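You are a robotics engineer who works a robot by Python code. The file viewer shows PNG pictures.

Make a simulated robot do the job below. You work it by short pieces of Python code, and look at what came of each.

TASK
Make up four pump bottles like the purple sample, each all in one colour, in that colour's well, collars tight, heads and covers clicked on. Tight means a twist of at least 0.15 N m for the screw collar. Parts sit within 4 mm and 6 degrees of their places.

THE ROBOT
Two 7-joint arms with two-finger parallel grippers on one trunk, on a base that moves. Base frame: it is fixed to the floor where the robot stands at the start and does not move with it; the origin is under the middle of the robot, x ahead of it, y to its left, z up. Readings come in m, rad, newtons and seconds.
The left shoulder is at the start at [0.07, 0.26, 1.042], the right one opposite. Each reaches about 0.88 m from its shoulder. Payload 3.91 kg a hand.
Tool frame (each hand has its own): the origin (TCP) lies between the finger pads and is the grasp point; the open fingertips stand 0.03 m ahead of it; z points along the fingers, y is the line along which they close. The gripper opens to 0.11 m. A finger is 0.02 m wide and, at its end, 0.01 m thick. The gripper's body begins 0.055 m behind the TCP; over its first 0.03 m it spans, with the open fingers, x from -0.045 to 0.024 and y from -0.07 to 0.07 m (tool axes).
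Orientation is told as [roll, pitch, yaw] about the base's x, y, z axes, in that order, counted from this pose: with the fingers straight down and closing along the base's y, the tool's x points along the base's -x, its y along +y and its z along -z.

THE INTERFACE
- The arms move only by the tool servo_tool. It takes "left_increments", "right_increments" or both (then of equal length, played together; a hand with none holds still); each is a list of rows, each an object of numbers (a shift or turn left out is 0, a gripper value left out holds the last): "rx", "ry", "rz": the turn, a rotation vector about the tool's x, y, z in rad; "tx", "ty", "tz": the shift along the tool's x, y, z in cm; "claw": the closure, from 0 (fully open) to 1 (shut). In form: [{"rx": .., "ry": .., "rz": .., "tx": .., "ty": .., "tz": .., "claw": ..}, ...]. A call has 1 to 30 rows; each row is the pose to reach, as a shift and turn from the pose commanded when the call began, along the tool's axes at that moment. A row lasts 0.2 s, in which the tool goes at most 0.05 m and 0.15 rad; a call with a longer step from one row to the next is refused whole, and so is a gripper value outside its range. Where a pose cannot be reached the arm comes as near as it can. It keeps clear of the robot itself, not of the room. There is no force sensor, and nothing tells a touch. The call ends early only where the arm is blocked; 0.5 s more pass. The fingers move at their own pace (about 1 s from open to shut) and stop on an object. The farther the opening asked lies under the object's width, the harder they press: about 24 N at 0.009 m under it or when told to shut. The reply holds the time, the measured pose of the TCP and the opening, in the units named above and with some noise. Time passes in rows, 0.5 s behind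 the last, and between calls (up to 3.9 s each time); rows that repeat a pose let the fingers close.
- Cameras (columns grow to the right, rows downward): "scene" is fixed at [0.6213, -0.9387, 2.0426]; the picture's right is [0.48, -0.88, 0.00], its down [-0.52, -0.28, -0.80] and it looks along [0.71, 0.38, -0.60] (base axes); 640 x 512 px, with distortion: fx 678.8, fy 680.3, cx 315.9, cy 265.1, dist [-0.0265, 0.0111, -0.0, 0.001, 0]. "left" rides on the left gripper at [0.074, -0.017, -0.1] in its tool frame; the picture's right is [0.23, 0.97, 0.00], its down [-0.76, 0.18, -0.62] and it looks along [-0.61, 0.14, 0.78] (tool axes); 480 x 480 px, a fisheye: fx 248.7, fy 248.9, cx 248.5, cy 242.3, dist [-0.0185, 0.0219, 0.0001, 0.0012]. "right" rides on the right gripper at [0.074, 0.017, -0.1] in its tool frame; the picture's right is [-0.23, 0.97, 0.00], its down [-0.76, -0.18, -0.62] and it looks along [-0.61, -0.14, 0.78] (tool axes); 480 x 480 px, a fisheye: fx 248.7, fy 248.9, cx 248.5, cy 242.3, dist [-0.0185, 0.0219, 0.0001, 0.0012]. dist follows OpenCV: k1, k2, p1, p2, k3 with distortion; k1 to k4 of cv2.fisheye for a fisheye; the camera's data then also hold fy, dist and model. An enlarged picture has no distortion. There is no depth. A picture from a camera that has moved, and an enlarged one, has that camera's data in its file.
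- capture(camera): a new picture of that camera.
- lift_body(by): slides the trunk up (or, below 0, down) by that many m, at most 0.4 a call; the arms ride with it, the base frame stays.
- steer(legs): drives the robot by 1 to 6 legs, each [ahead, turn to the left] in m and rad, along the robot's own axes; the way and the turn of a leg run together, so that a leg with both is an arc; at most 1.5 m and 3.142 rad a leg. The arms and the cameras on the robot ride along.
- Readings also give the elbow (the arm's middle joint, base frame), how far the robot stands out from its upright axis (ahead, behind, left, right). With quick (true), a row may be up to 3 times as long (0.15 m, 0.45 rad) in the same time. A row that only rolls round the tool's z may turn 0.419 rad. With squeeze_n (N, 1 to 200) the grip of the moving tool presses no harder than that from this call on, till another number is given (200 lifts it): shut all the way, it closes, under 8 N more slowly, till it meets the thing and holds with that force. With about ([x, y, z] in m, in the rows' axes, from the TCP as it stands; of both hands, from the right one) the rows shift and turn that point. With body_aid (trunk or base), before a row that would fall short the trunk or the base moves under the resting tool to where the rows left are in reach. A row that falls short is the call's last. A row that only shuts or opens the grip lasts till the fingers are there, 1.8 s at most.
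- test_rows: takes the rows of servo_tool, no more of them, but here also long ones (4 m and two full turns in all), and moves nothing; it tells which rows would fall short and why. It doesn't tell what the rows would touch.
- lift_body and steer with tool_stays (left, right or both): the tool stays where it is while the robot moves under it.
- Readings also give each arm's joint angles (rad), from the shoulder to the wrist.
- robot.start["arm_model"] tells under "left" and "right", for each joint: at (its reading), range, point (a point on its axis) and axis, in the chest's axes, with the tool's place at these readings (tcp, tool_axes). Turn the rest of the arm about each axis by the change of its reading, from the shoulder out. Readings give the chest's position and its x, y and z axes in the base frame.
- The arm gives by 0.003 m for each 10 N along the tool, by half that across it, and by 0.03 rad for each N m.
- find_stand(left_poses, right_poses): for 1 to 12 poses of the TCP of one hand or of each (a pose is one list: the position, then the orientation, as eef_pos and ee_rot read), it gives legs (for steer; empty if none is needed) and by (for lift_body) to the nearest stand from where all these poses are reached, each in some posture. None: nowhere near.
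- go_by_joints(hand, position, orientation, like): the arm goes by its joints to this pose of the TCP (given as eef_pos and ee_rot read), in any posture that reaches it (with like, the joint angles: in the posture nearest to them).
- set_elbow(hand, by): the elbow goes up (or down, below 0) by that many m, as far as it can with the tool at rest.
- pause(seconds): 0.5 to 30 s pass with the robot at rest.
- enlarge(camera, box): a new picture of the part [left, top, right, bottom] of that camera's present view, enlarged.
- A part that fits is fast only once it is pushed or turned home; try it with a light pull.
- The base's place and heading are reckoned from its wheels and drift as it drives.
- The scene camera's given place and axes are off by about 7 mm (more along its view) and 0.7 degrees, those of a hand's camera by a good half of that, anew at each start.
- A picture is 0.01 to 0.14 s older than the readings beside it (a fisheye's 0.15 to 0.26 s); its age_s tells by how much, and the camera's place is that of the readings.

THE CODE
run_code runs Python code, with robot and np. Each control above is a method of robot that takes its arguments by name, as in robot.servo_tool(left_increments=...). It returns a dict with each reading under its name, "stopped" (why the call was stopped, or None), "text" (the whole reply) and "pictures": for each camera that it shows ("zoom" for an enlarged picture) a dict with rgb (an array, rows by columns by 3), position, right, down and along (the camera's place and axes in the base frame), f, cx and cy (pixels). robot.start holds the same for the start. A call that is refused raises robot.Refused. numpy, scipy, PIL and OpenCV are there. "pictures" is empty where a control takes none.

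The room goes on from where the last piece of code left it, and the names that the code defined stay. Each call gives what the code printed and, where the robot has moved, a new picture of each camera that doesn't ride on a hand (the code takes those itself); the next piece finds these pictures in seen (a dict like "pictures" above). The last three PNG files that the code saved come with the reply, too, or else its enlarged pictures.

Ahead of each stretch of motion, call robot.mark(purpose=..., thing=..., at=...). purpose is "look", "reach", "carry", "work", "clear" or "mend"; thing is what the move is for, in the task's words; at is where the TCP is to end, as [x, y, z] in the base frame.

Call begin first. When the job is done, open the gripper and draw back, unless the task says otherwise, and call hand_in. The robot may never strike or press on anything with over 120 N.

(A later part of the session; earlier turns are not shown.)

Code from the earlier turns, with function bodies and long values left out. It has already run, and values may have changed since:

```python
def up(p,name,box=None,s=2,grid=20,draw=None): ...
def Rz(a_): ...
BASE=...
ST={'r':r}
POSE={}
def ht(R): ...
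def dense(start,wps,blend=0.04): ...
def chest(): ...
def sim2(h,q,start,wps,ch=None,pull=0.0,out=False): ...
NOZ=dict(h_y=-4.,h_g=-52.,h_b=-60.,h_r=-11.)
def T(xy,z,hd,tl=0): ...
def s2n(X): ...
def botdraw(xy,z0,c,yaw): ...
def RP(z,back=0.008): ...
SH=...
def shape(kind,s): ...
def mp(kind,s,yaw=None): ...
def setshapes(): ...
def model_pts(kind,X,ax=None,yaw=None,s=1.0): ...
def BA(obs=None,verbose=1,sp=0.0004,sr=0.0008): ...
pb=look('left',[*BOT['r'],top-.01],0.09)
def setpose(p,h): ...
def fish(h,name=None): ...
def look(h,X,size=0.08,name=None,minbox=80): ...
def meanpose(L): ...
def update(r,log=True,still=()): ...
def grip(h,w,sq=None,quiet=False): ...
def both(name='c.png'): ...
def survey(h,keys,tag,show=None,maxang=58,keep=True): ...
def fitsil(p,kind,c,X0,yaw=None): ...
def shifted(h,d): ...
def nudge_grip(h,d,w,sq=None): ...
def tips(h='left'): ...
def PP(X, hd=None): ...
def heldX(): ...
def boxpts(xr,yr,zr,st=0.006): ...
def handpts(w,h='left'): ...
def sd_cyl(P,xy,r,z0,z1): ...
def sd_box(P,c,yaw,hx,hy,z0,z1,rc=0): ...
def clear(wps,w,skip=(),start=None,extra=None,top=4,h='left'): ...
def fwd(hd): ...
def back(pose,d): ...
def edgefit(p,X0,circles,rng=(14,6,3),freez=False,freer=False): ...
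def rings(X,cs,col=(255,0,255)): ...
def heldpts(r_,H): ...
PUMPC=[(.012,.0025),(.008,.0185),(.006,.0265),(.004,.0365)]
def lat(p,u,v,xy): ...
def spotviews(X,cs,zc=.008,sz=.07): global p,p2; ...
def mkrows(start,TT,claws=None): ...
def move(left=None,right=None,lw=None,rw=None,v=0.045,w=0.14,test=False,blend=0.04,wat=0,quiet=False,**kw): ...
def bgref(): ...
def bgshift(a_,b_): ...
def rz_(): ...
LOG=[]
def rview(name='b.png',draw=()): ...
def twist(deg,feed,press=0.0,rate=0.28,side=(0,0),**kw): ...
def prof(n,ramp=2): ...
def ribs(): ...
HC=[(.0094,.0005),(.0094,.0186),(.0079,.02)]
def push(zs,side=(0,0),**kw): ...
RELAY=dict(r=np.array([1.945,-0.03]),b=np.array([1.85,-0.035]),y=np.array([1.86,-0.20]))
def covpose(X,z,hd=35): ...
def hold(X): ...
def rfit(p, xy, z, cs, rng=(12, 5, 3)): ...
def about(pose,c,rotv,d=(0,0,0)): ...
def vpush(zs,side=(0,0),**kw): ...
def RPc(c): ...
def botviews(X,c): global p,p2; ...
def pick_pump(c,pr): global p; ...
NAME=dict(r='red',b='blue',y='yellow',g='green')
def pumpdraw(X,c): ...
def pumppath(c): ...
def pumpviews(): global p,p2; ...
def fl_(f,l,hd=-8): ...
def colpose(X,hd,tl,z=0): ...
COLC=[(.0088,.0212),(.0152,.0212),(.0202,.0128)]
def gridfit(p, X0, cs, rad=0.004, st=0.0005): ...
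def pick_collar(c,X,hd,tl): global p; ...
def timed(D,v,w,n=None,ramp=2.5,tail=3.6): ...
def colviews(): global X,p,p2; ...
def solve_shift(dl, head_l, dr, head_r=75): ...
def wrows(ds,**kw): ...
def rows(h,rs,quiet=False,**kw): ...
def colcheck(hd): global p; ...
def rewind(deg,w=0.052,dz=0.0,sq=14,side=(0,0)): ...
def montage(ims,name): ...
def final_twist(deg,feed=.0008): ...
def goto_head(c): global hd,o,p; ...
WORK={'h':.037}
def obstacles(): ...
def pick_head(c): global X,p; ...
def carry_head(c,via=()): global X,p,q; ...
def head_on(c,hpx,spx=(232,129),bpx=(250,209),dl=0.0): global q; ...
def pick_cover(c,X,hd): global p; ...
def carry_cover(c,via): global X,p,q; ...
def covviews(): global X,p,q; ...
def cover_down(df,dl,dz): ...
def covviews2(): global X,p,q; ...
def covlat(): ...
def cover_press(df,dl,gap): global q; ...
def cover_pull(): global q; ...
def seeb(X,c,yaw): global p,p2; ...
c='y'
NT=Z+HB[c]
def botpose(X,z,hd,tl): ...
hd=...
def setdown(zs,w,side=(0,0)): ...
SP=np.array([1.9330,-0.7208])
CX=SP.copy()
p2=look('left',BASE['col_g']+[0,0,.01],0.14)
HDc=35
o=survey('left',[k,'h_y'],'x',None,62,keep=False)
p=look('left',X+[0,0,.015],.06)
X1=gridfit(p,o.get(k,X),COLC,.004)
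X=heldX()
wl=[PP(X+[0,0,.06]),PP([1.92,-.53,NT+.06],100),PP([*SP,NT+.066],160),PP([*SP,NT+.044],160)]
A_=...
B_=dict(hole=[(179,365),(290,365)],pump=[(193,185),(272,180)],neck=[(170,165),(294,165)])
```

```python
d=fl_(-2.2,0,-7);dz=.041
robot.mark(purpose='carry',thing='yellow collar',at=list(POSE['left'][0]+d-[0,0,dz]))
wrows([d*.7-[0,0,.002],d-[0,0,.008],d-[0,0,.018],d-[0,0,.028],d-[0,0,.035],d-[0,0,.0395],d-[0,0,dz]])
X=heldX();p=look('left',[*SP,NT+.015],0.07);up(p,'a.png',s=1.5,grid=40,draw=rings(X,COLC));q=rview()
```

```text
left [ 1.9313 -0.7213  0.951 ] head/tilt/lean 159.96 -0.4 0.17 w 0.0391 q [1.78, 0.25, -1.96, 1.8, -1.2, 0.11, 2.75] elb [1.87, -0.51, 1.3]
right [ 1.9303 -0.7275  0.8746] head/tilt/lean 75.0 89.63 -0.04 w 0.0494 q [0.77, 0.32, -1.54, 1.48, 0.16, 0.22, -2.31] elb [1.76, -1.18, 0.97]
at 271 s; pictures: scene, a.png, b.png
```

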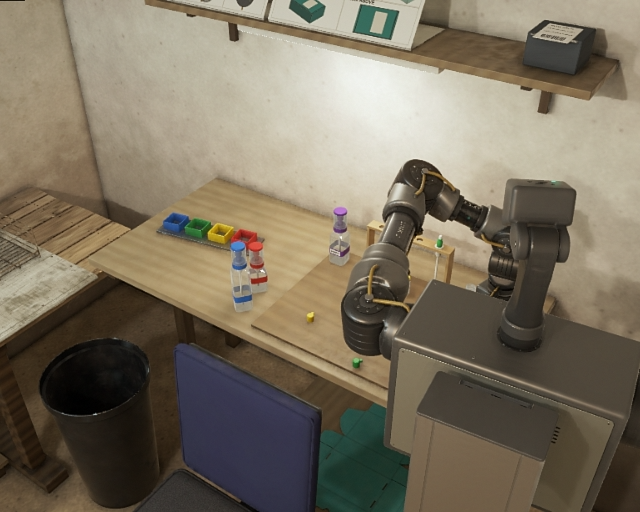

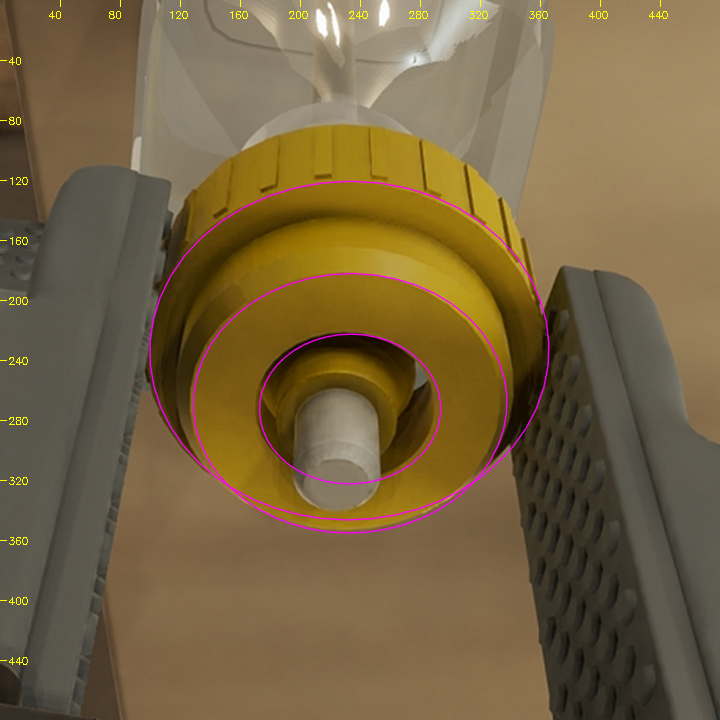

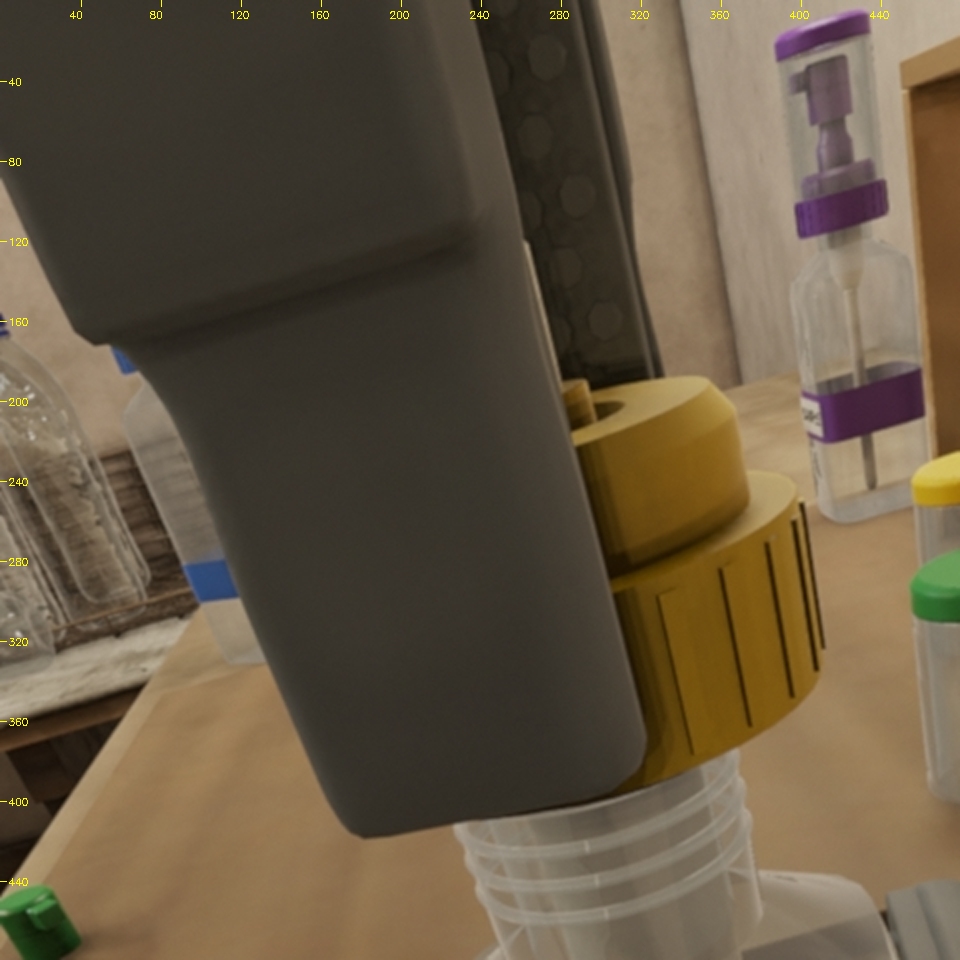

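```python
a_=[lat(q,*u,SP) for u in[(412,327),(401,251),(224,395),(371,380)]];print(a_)
df=(a_[2][0]+a_[3][0])/2-(a_[0][0]-20.6);print(df)
d=np.r_[solve_shift(-1.3,160,np.clip(df+.3,-2,2),83),0]*1e-3;print(d)
dz=a_[0][1]-.9106;print(dz);dz=.0095
robot.mark(purpose='carry',thing='yellow collar',at=list(POSE['left'][0]+d-[0,0,dz]))
wrows([d-[0,0,.0005],d-[0,0,.002],d-[0,0,.005],d-[0,0,.008],d-[0,0,dz]])
X=heldX();p=look('left',[*SP,NT+.01],0.07);up(p,'a.png',s=1.5,grid=40,draw=rings(X,COLC));q=rview()
```

```text
[(20.5, 0.9199), (20.5, 0.9311), (-13.0, 0.9168), (12.3, 0.9123)]
-0.24999999999999822
[-0.0001 -0.0013  0.    ]
0.009300000000000086
left [ 1.931  -0.7215  0.9436] head/tilt/lean 159.94 -0.44 0.27 w 0.0391 q [1.76, 0.24, -1.97, 1.79, -1.19, 0.1, 2.75] elb [1.87, -0.51, 1.29]
right [ 1.9302 -0.7276  0.8745] head/tilt/lean 75.03 89.69 -0.03 w 0.0494 q [0.77, 0.32, -1.54, 1.48, 0.16, 0.22, -2.31] elb [1.76, -1.18, 0.97]
at 273 s; pictures: scene, a.png, b.png
```

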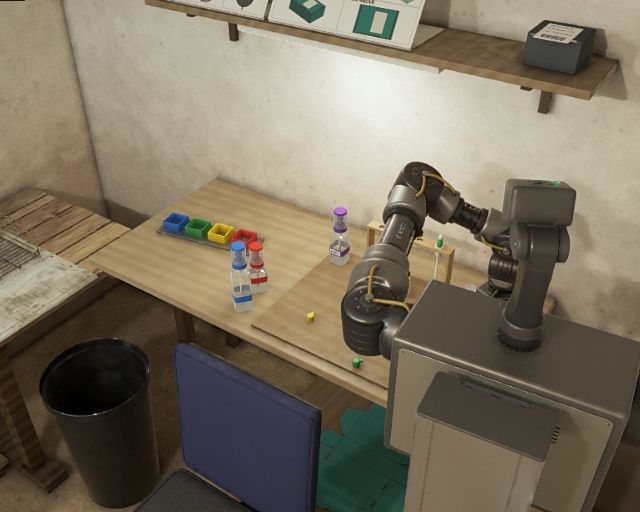

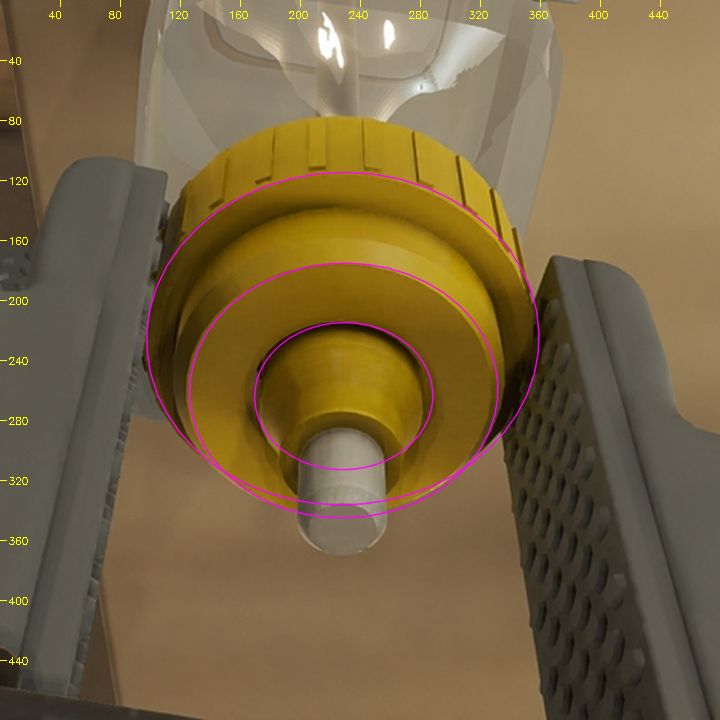

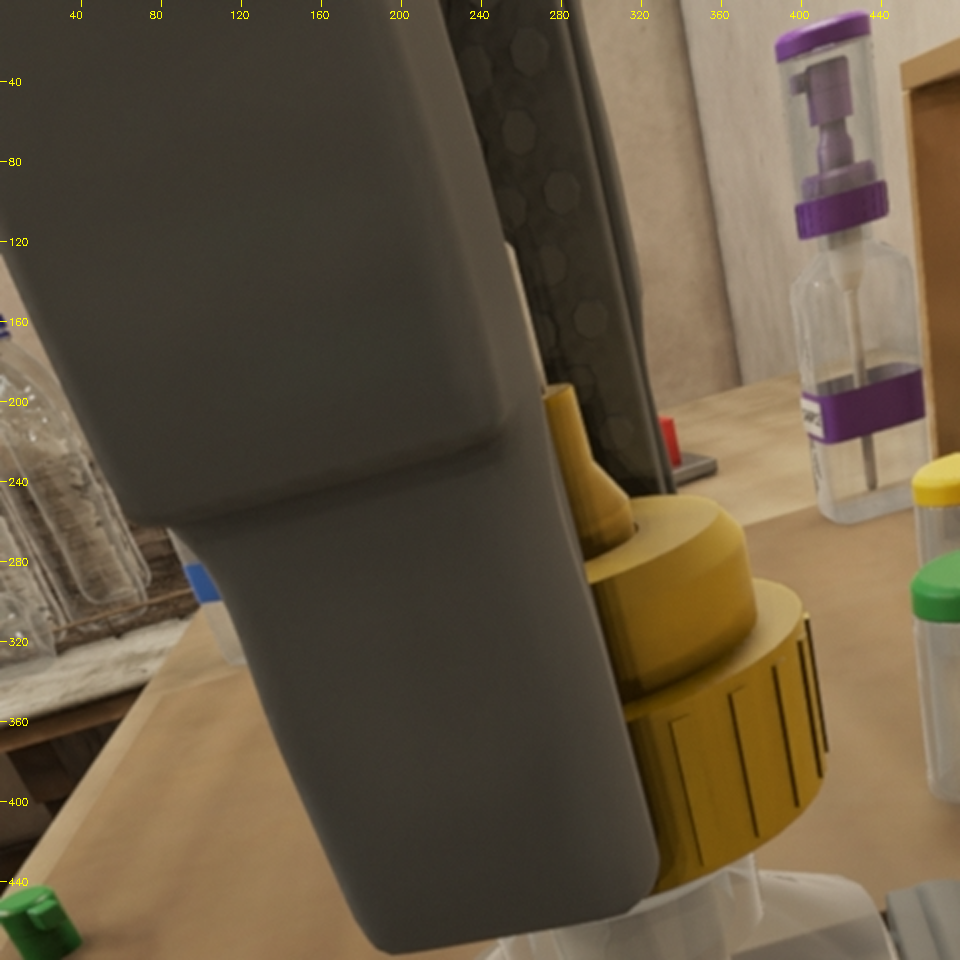

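```python
a_=[lat(q,*u,SP) for u in[(414,378),(403,307),(285,192),(381,455),(248,470)]];print(a_)
q2=look('right',[*SP,NT-.005],.07);up(q2,'b.png',s=2,grid=40,draw=rings([*SP,NT],[(.0122,-.015),(.0204,-.0045)],(0,255,255)))
q0=LOG[-3];print([lat(q0,*u,SP) for u in[(295,190),(381,455),(248,470)]])
```

```text
[(19.4, 0.9113), (19.4, 0.923), (5.2, 0.9421), (11.3, 0.8976), (-13.6, 0.9023)]
[(6.8, 0.9421), (11.3, 0.8979), (-13.5, 0.9025)]
at 273 s; pictures: b.png
```

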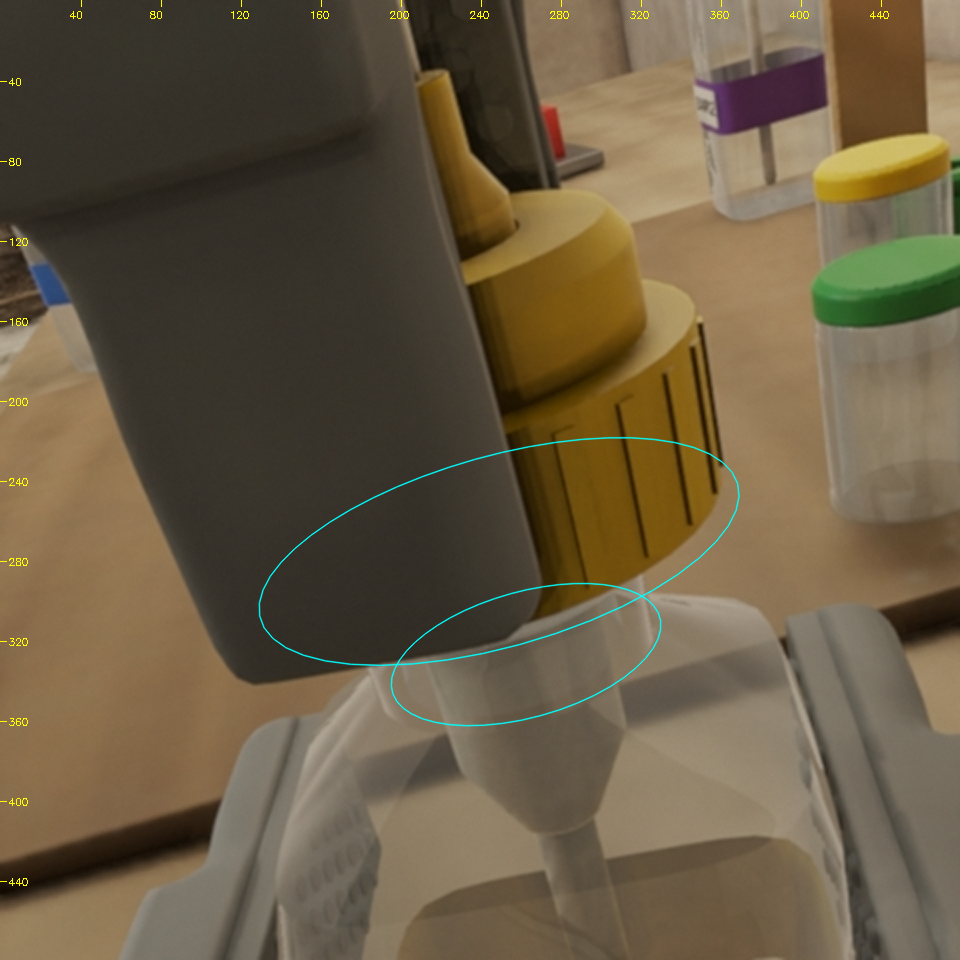

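```python
zc=NT-.0045;BG0=bgref();z0=POSE['left'][0][2]
robot.mark(purpose='work',thing='yellow collar',at=list(POSE['left'][0]-[0,0,.003]))
twist(300,.0027,.001);print('down',z0-POSE['left'][0][2],bgshift(BG0,bgref()))
q=rview();p=look('left',[*SP,NT+.01],0.07);up(p,'a.png',s=1.5,grid=40,draw=rings(heldX(),COLC))
```

```text
left [ 1.9303 -0.722   0.9405] head/tilt/lean -139.62 -0.1 -0.45 w 0.0391 q [1.91, 0.17, -2.22, 1.82, -0.92, 0.18, -2.4] elb [1.86, -0.53, 1.34]
right [ 1.9298 -0.7273  0.8745] head/tilt/lean 75.02 89.63 -0.0 w 0.0494 q [0.77, 0.32, -1.54, 1.48, 0.16, 0.21, -2.31] elb [1.76, -1.18, 0.97]
down 0.0030709896448403162 yaw mrad 1.8 pitch -1.0 match 1.00
at 277 s; pictures: scene, b.png, a.png
```

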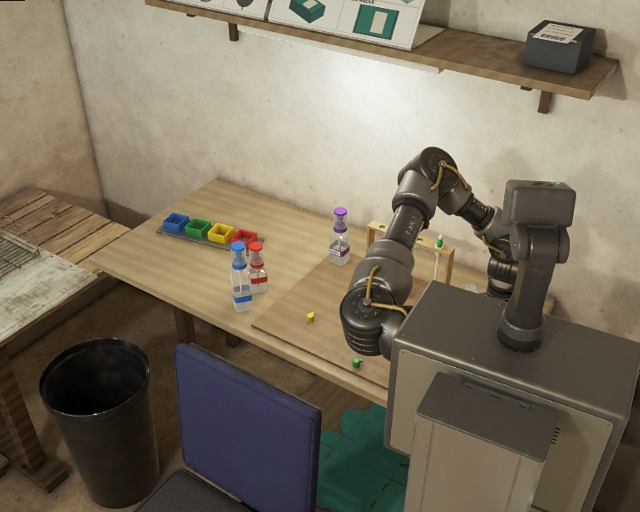

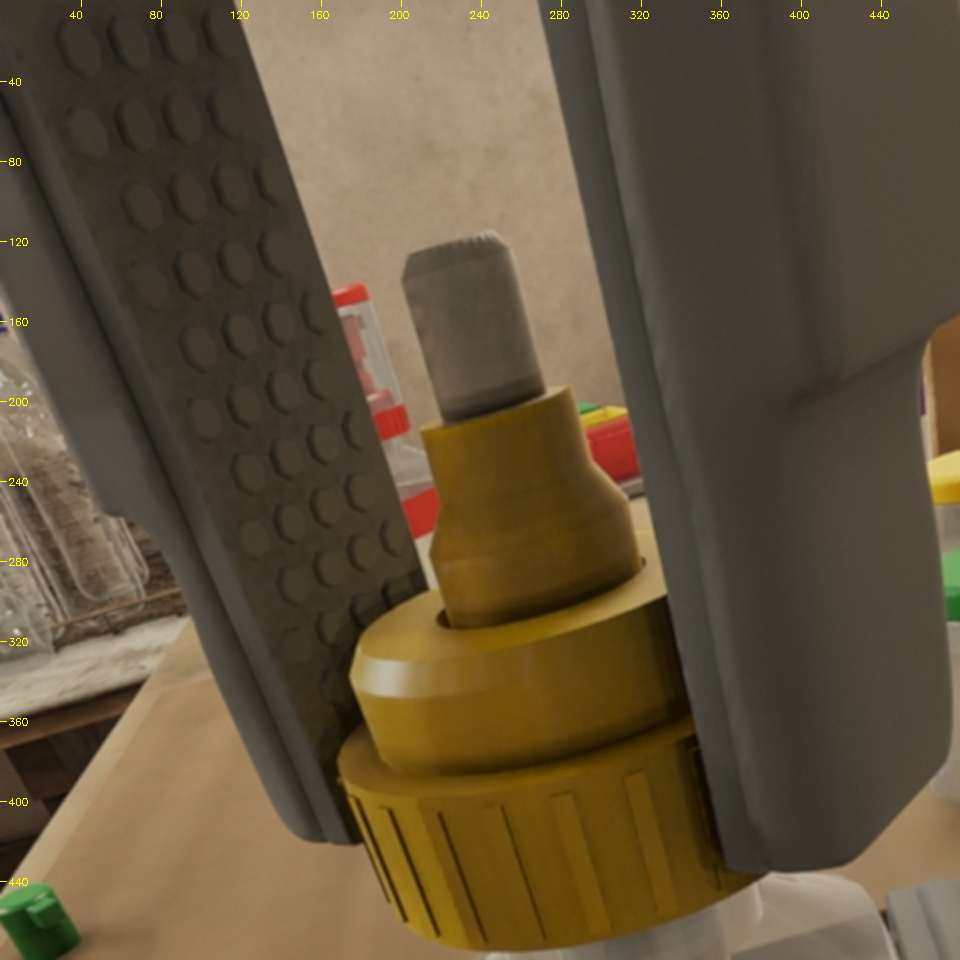

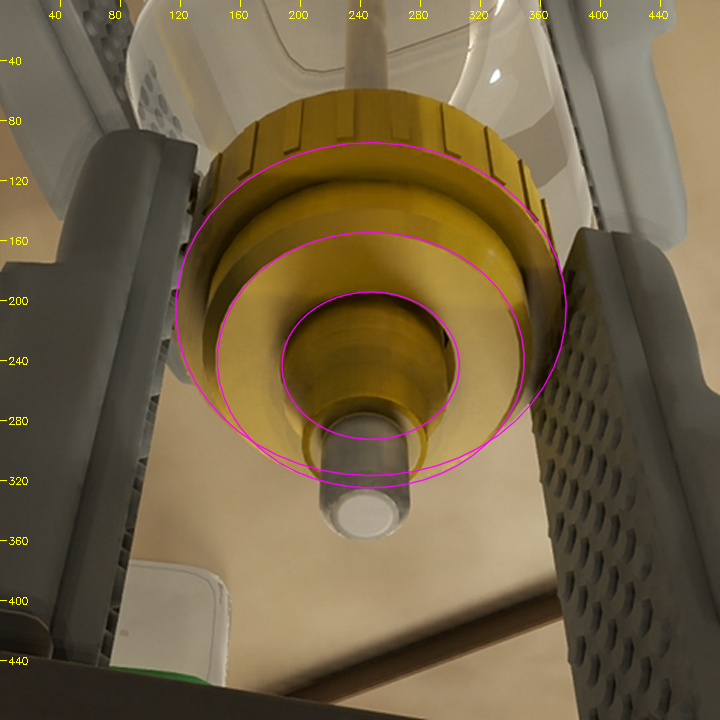

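```python
robot.mark(purpose='work',thing='yellow collar',at=list(POSE['left'][0]-[0,0,.003]))
rewind(303);print(ht(POSE['left'][1]),ST['r']['left_width'],bgshift(BG0,bgref()));z0=POSE['left'][0][2]
assert .036<ST['r']['left_width']<.042
twist(310,.0027,.0003);print('down',z0-POSE['left'][0][2],bgshift(BG0,bgref()))
q=rview();p=look('left',[*SP,NT+.01],0.07);up(p,'a.png',s=1.5,grid=40,draw=rings(heldX(),COLC))
```

```text
(163.26, -0.28, 0.3) 0.0394 yaw mrad -1.1 pitch 1.2 match 1.00
left [ 1.9314 -0.7216  0.9348] head/tilt/lean -147.22 -0.12 -0.25 w 0.0393 q [1.9, 0.16, -2.24, 1.82, -0.91, 0.17, -2.54] elb [1.86, -0.54, 1.34]
right [ 1.9295 -0.7268  0.8742] head/tilt/lean 75.13 89.49 0.15 w 0.0494 q [0.77, 0.32, -1.54, 1.48, 0.16, 0.21, -2.32] elb [1.76, -1.18, 0.97]
down 0.003193546486658816 yaw mrad 3.5 pitch 0.0 match 0.99
at 287 s; pictures: scene, b.png, a.png
```

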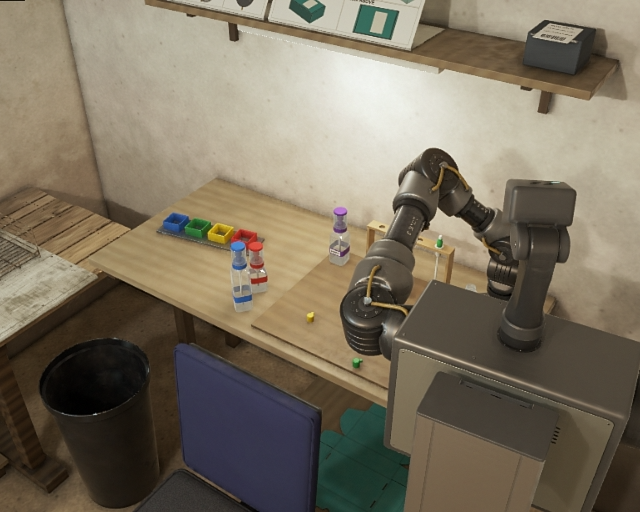

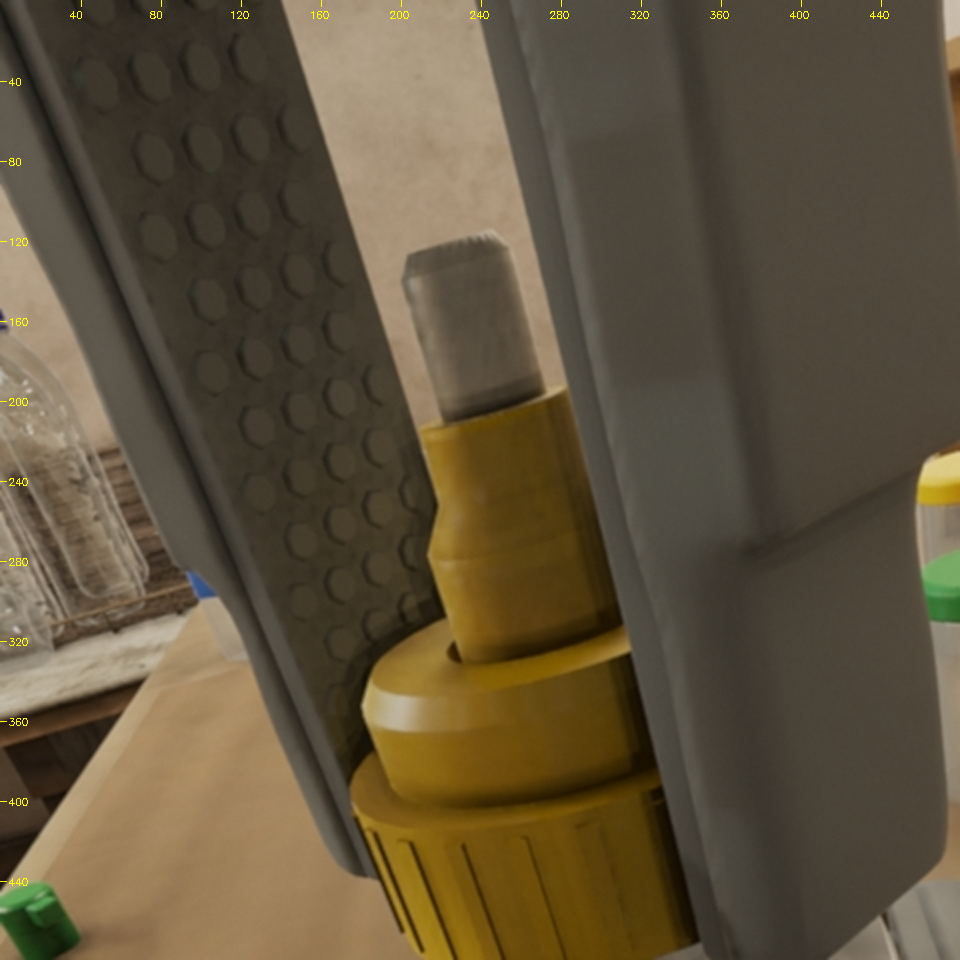

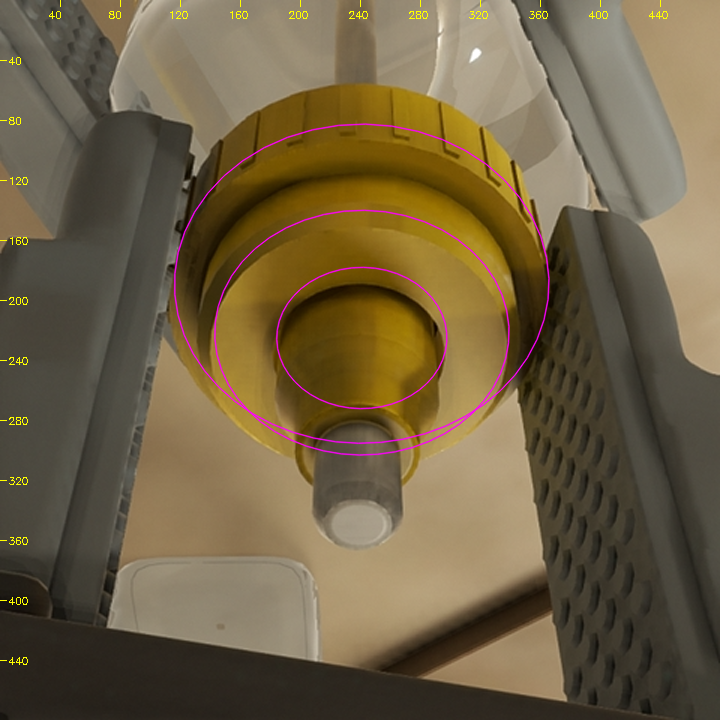

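```python
def tighten(back_=255,deg=152):
    global BG1,pa,pb,q
    robot.mark(purpose='work',thing=NAME[c]+' collar',at=list(POSE['left'][0]-[0,0,.001]))
    rewind(back_,sq=20);h0=ht(POSE['left'][1])[0];print(h0,ST['r']['left_width']);BG1=bgref();print('before',bgshift(BG0,BG1))
    assert .036<ST['r']['left_width']<.042
    box=[175,150,325,300];pa=robot.enlarge(camera='left',box=box)['pictures']['zoom']['rgb']
    final_twist(deg);print('turned',(h0-ht(POSE['left'][1])[0])%360,'of',deg,bgshift(BG1,bgref()),bgshift(BG0,bgref()))
    pb=robot.enlarge(camera='left',box=box)['pictures']['zoom']['rgb'];montage([pa,pb],'a.png');q=rview()
tighten()
```

```text
108.12 0.0383
before yaw mrad 3.7 pitch 1.5 match 1.00
left [ 1.93   -0.7206  0.9339] head/tilt/lean -43.69 0.22 -0.25 w 0.0388 q [1.89, 0.16, -2.22, 1.82, -0.92, 0.17, -0.73] elb [1.87, -0.54, 1.33]
right [ 1.9303 -0.7274  0.8743] head/tilt/lean 74.67 89.84 0.09 w 0.0494 q [0.77, 0.32, -1.54, 1.48, 0.16, 0.21, -2.32] elb [1.76, -1.18, 0.97]
turned 151.81 of 152 yaw mrad -11.3 pitch 1.8 match 0.99 yaw mrad -7.5 pitch 3.2 match 0.99
at 295 s; pictures: scene, a.png, b.png
```

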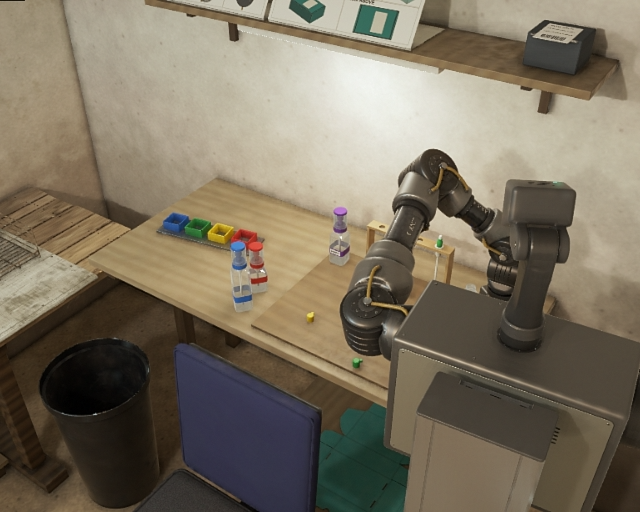

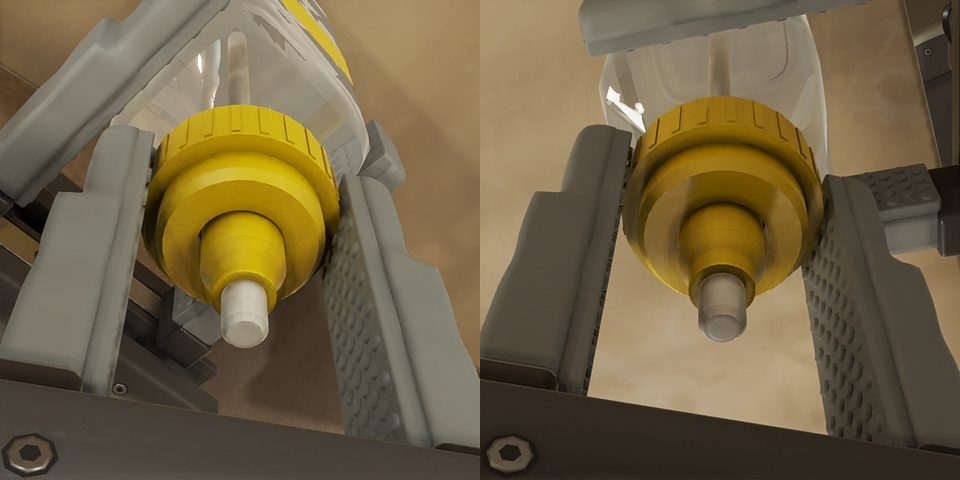

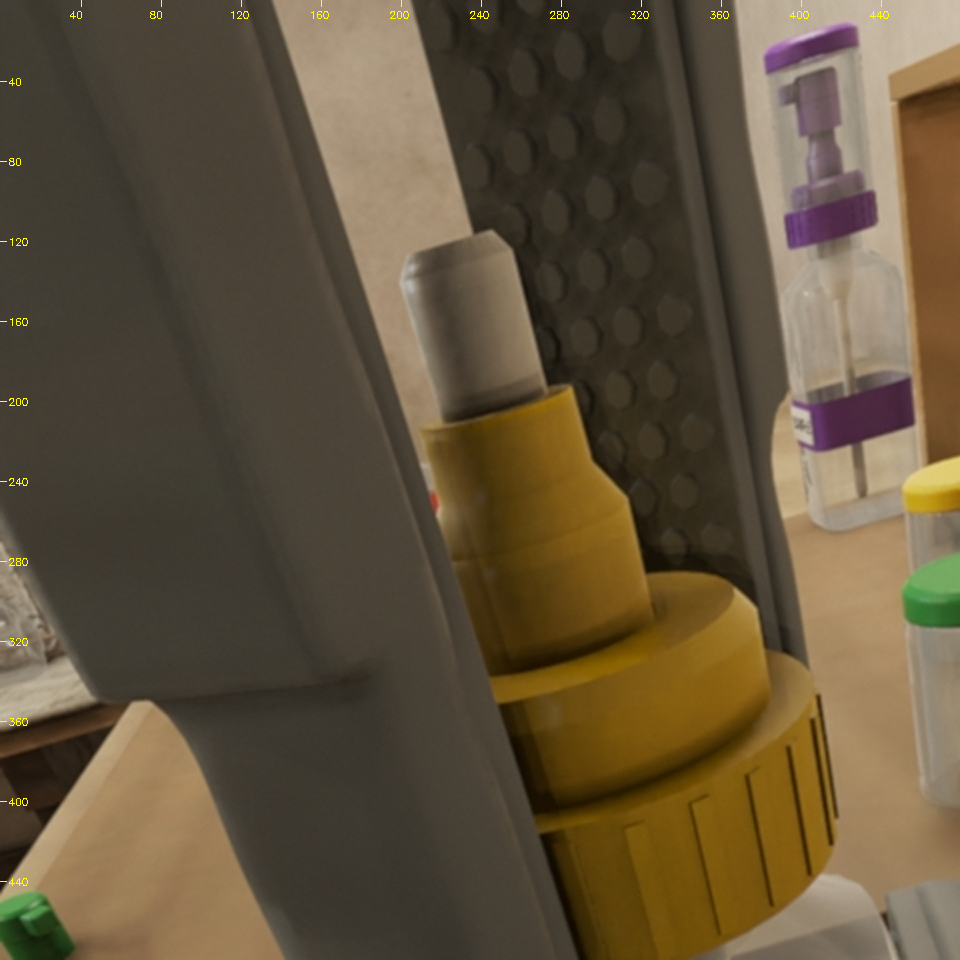

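```python
CX=np.array([1.9318,-0.7208]);goto_head(c)
```

```text
[('work', 2), ('other', 18), ('board', 40), ('table', 50)]
Traceback (most recent call last):
  File "code142", line 1, in <module>
    CX=np.array([1.9318,-0.7208]);goto_head(c)
                                  ~~~~~~~~~^^^
  File "code98", line 6, in goto_head
    cl=clear(wl,.05,(k,));print(cl);assert cl[0][1]>8
                                           ^^^^^^^^^^
AssertionError
at 296 s; pictures: scene
```

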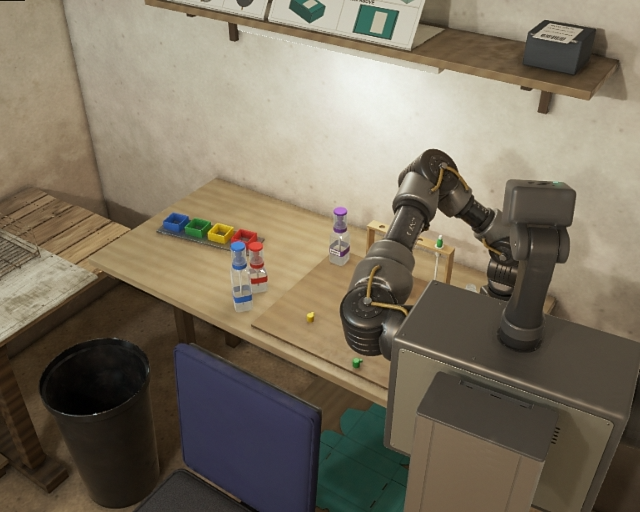

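```python
def goto_head(c,opened=False,hd_=None):
    global o,hd,p
    if not opened: robot.mark(purpose='clear',thing=NAME[c]+' collar',at=list(POSE['left'][0]));grip('left',0.05,quiet=True)
    k='h_'+c;X=BASE[k];hd=NOZ[k];h0=ht(POSE['left'][1])[0]
    wl=[T(CX,NT+.062,h0),T((np.array(CX)*.45+.55*X[:2]),max(NT+.03,.92),(h0+2*hd)/3),T(X,X[2]+.075,hd),T(X,X[2]+.04,hd)]
    cl=clear(wl,.05,(k,'work'));H_=handpts(.05);sc=min(sd_cyl(H_@R.T+x,CX,.008,NT+.003,NT+.037).min() for x,R in dense(POSE['left'],wl)[::3]);print(cl,sc);assert cl[0][1]>8 and sc>.008
    robot.mark(purpose='reach',thing=NAME[c]+' head',at=list(wl[-1][0]))
    move(left=wl,lw=0.034,wat=.4)
    o=survey('left',[k],'x',None,62,keep=False);p=look('left',X+[0,0,.012],.05)
    nz=shape('h',SH['h'])[1]@Rz(np.radians(hd)).T+o[k]
    up(p,'a.png',s=1.5,grid=40,draw=rings(o[k],HC)+[(np.array([nz[1]-np.r_[.008*fwd(hd),0],nz[1],nz[3],nz[3]-np.r_[.008*fwd(hd),0]]),(0,255,255))])
goto_head(c,True);q=rview(draw=rings([*CX,NT],PUMPC[1:],(0,255,255)))
```

```text
[('other', 18), ('board', 40), ('table', 50), ('bot_g', 97)] 0.015852422191042066
left n 17 err mm [ 1.4  0.9 -0.3] deg [-0.01 -0.   -0.05]
left [ 1.8817 -0.2396  0.8782] head/tilt/lean -1.07 0.0 0.01 w 0.0343 q [1.72, 1.19, -2.16, 1.46, -1.13, 0.1, -1.32] elb [1.67, -0.23, 1.24]
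h_y [ 1.8802 -0.2402] d [-0.1  0.4] grow 1.9 med 0.26 rad 66
at 299 s; pictures: scene, a.png, b.png
```

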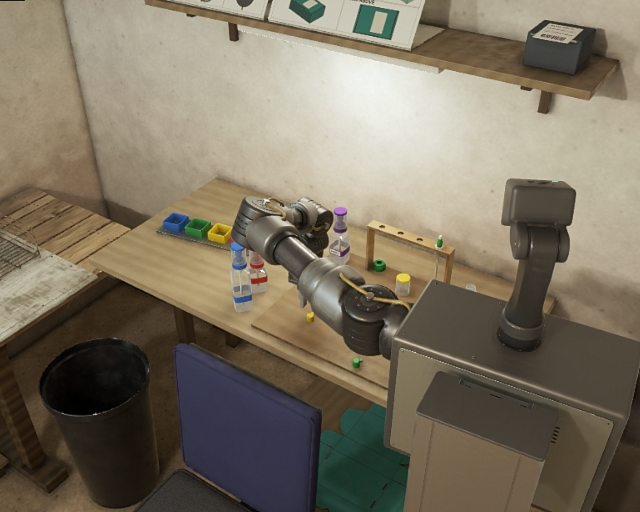

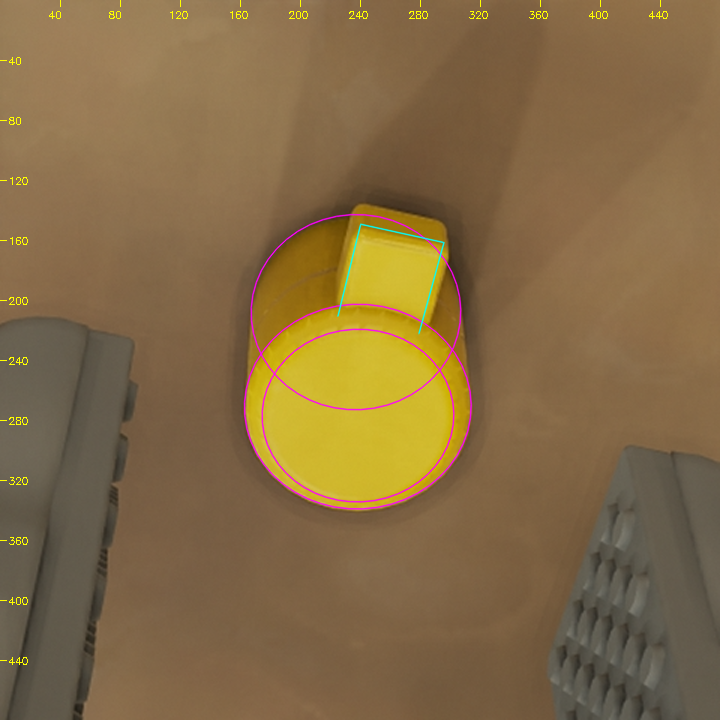

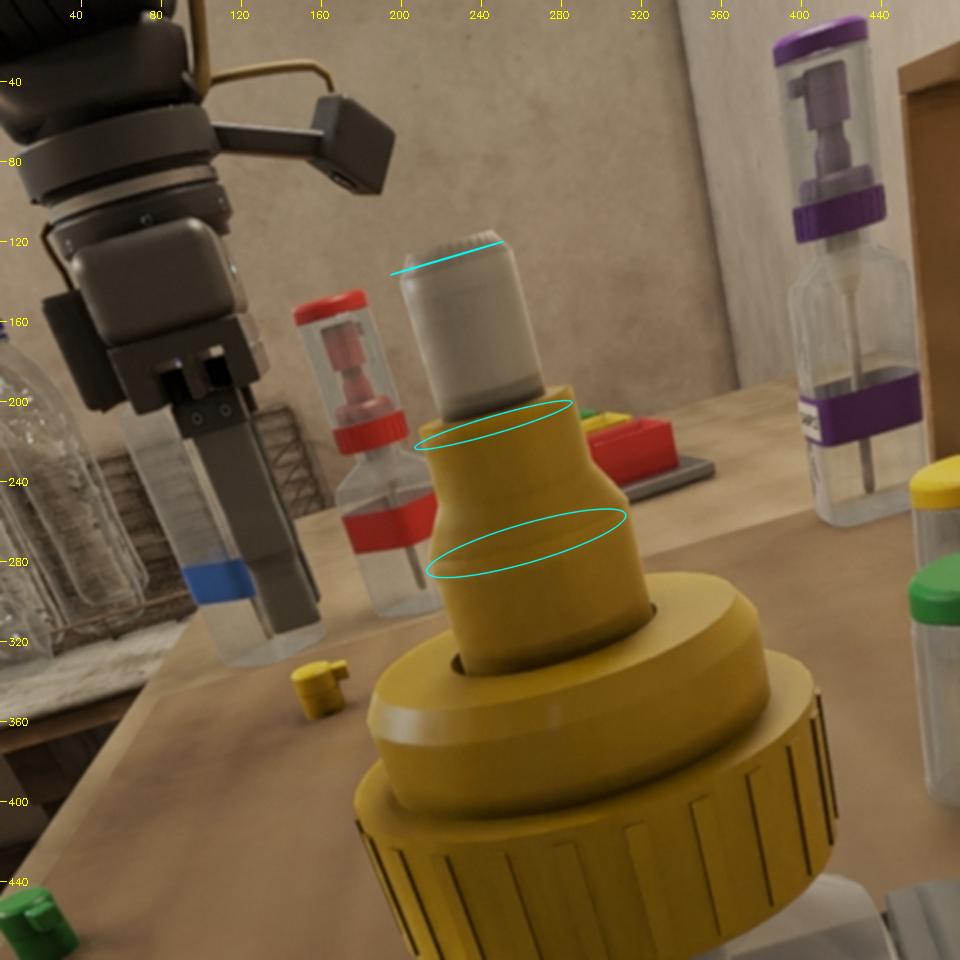

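```python
CX=np.array([1.9324,-0.7208]);pick_head(c);carry_head(c)
```

```text
left n 6 err mm [-1.  -2.5  0.5] deg [-0.02  0.02 -0.07]
h_y [ 1.881  -0.2405] d [ 0.7 -0. ] grow 1.1 med 0.53 rad 66 
rel [ 0.0018 -0.0022  0.035 ]
left [ 1.88   -0.2395  0.8432] head/tilt/lean -1.09 0.04 0.05 w 0.0182 q [1.62, 1.17, -2.16, 1.42, -1.03, 0.1, -1.32] elb [1.67, -0.24, 1.23]
held at [-0.0017 -0.0002  0.0347]
[('work', 26), ('other', 78), ('done_b', 101), ('done_r', 114)]
left n 17 err mm [ 1.8  0.2 -0.9] deg [-0.22  0.05 -0.06]
left [ 1.9358 -0.7213  0.9912] head/tilt/lean -15.06 0.05 0.22 w 0.0181 q [1.87, 0.25, -1.96, 1.8, -1.2, 0.21, -0.3] elb [1.86, -0.51, 1.33]
at 305 s; pictures: scene, c.png, a.png, b.png
```

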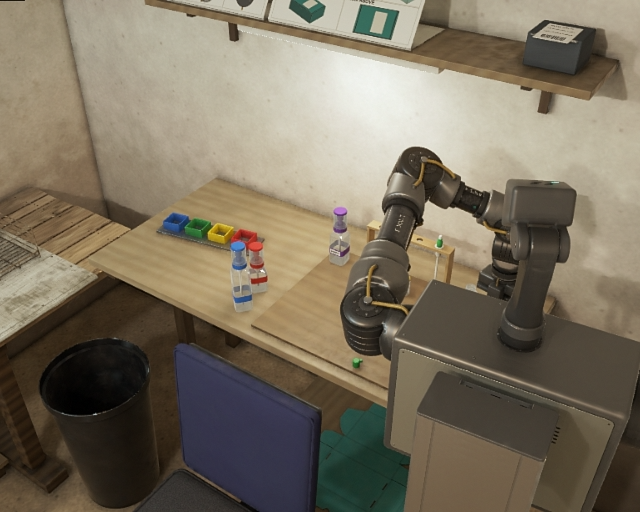

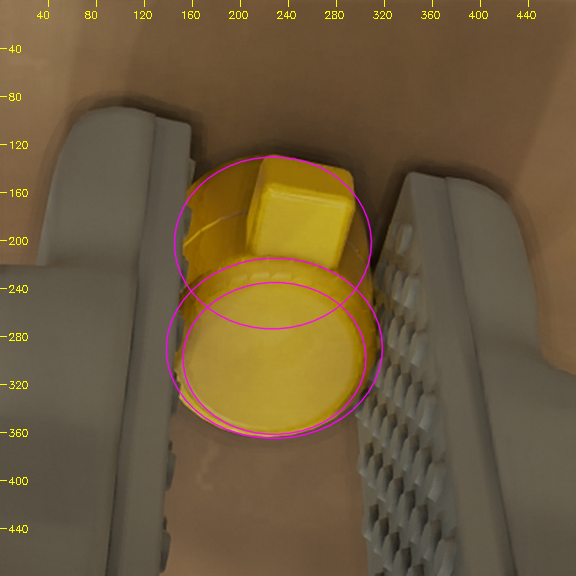

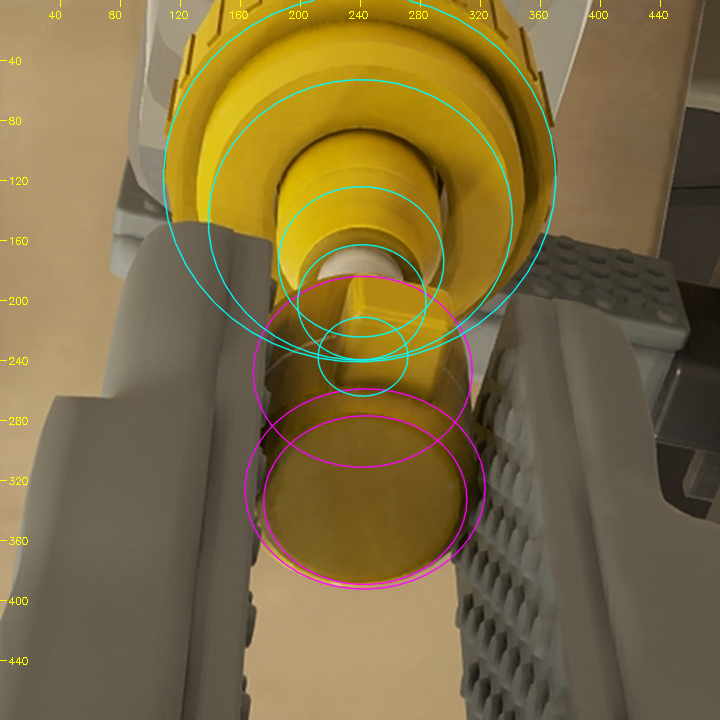

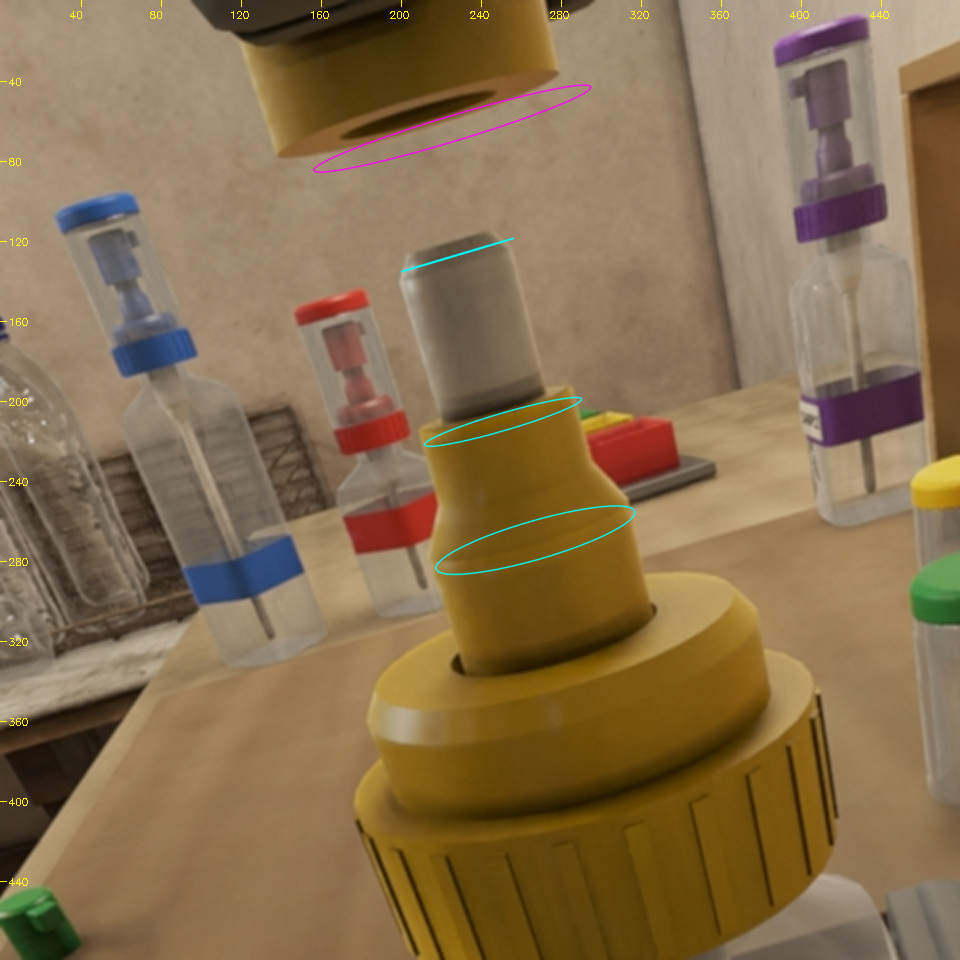

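```python
head_on(c,(208.5,57),spx=(228,130),bpx=(247,203),dl=-.0002);WORK['h']=.047
```

```text
(-0.1, 0.9581) (-0.1, 0.9504) (-0.3, 0.9417) shift -0.0001 0.00029295890606128065 gap 0.01639999999999997
went down 0.016607173326237734 of 0.01639999999999997
went up 0.0014470141573336148 yaw mrad 0.6 pitch 0.2 match 1.00
at 308 s; pictures: scene, b.png
```

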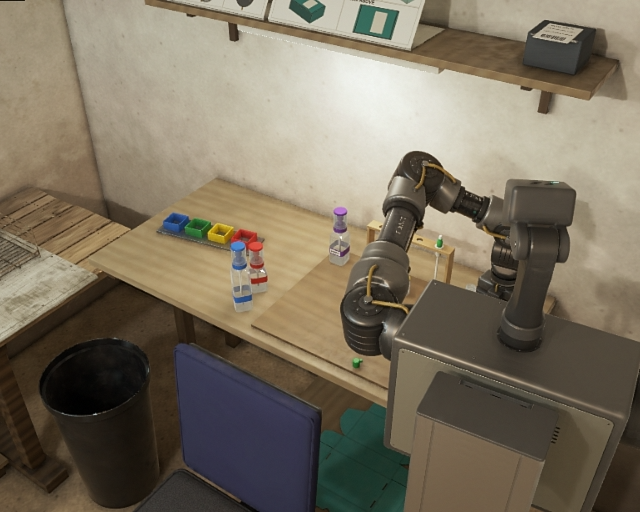

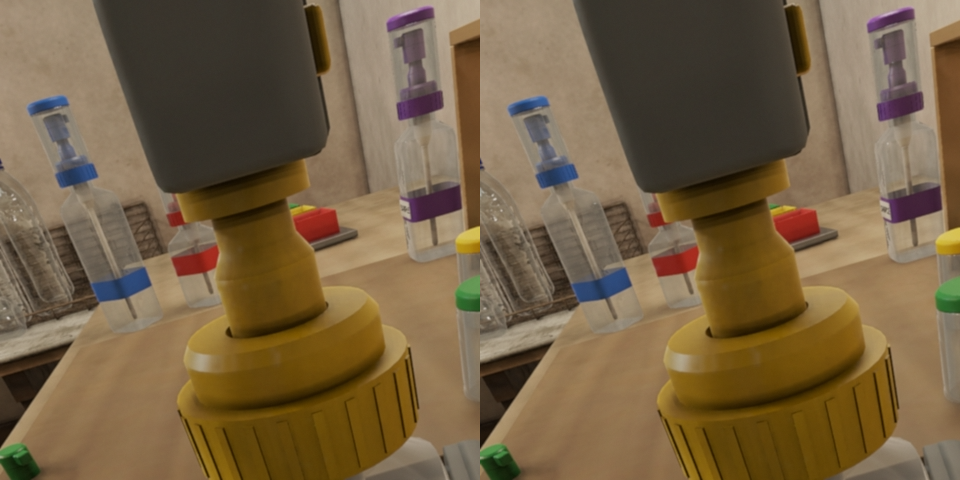

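```python
k='cov_y';X=BASE[k]
def covpose(X,z,hd=35,tl=20): return T(X[:2]+.005*np.sin(np.radians(tl))/np.sin(np.radians(20))*fwd(hd),X[2]+z,hd,tl)
q0_=np.array(ST['r']['left_joint angles'])
for tl in(20,30,40):
    for hd in(-30,0,30,45,60,75,90):
        g=covpose(X,.02,hd,tl);hv=covpose(X,.078,hd,tl);hi=covpose(X,.11,hd,tl)
        cl=clear([g,hv,hi],.062,(k,'board','table','other'),start=False,top=2)
        if cl[0][1]>5:
            qq,e=sim2('left',q0_,POSE['left'],[T(CX,NT+.075,-15),hi,g]);print(tl,hd,cl,np.round(qq,2),round(e,4))
```

```text
30 -30 [('bar', 7), ('cov_g', 49)] [ 1.52  0.8  -2.13  1.19 -0.47  0.19 -1.54] 0.0
30 0 [('bar', 14), ('cov_g', 32)] [ 1.55  0.77 -2.15  1.34 -0.56 -0.19 -0.97] 0.0002
40 -30 [('bar', 17), ('cov_g', 49)] [ 1.44  0.89 -2.08  1.26 -0.26  0.14 -1.58] 0.0
40 0 [('cov_g', 26), ('bar', 29)] [ 1.5   0.84 -2.14  1.45 -0.35 -0.37 -1.05] 0.0
40 30 [('bar', 9), ('cov_g', 20)] [ 1.56  0.62 -2.22  1.4  -0.74 -0.58 -0.28] 0.0002
at 308 s; pictures: none, as the robot has not moved
```

```python
HDc,TLc=-10,35
g=covpose(X,.02,HDc,TLc)
hv=back(g,.06)
wl=[T(CX,NT+.075,-15),T([1.99,-.52],.97,-12,22),back(g,.10),hv]
print(clear(wl,.062,(k,'work'),top=5),clear([g],.062,(k,'board','table'),start=hv),clear([hv],.062,('board','table'),start=wl[-2]))
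move(left=wl+[g,covpose(X+[-.03,0,0],.12,HDc,TLc),covpose(np.r_[CX,NT+.075],.02,-15,TLc),covpose(np.r_[CX,NT+.002],.02,-15,TLc),covpose(np.r_[1.92,-.58,NT+.07],.02,0,TLc),covpose(np.r_[RELAY['y'],NT+.05],.02,45,TLc),covpose(np.r_[RELAY['y'],NT+.012],.02,45,TLc)],test=True)
```

```text
[('other', 49), ('cov_g', 55), ('board', 63), ('table', 73), ('p_g_tube', 75)] [('bar', 20), ('cov_g', 40), ('p_g_tube', 45), ('post-1', 64)] [('cov_y', 24), ('cov_g', 55), ('p_g_tube', 75), ('bar', 80)]
left 37 rows; sim [ 2.1596  1.5446 -2.2994  2.0144 -1.2125 -0.6206 -0.4003] 6.539326295446654e-05
every row is in reach
at 308 s; pictures: scene
```

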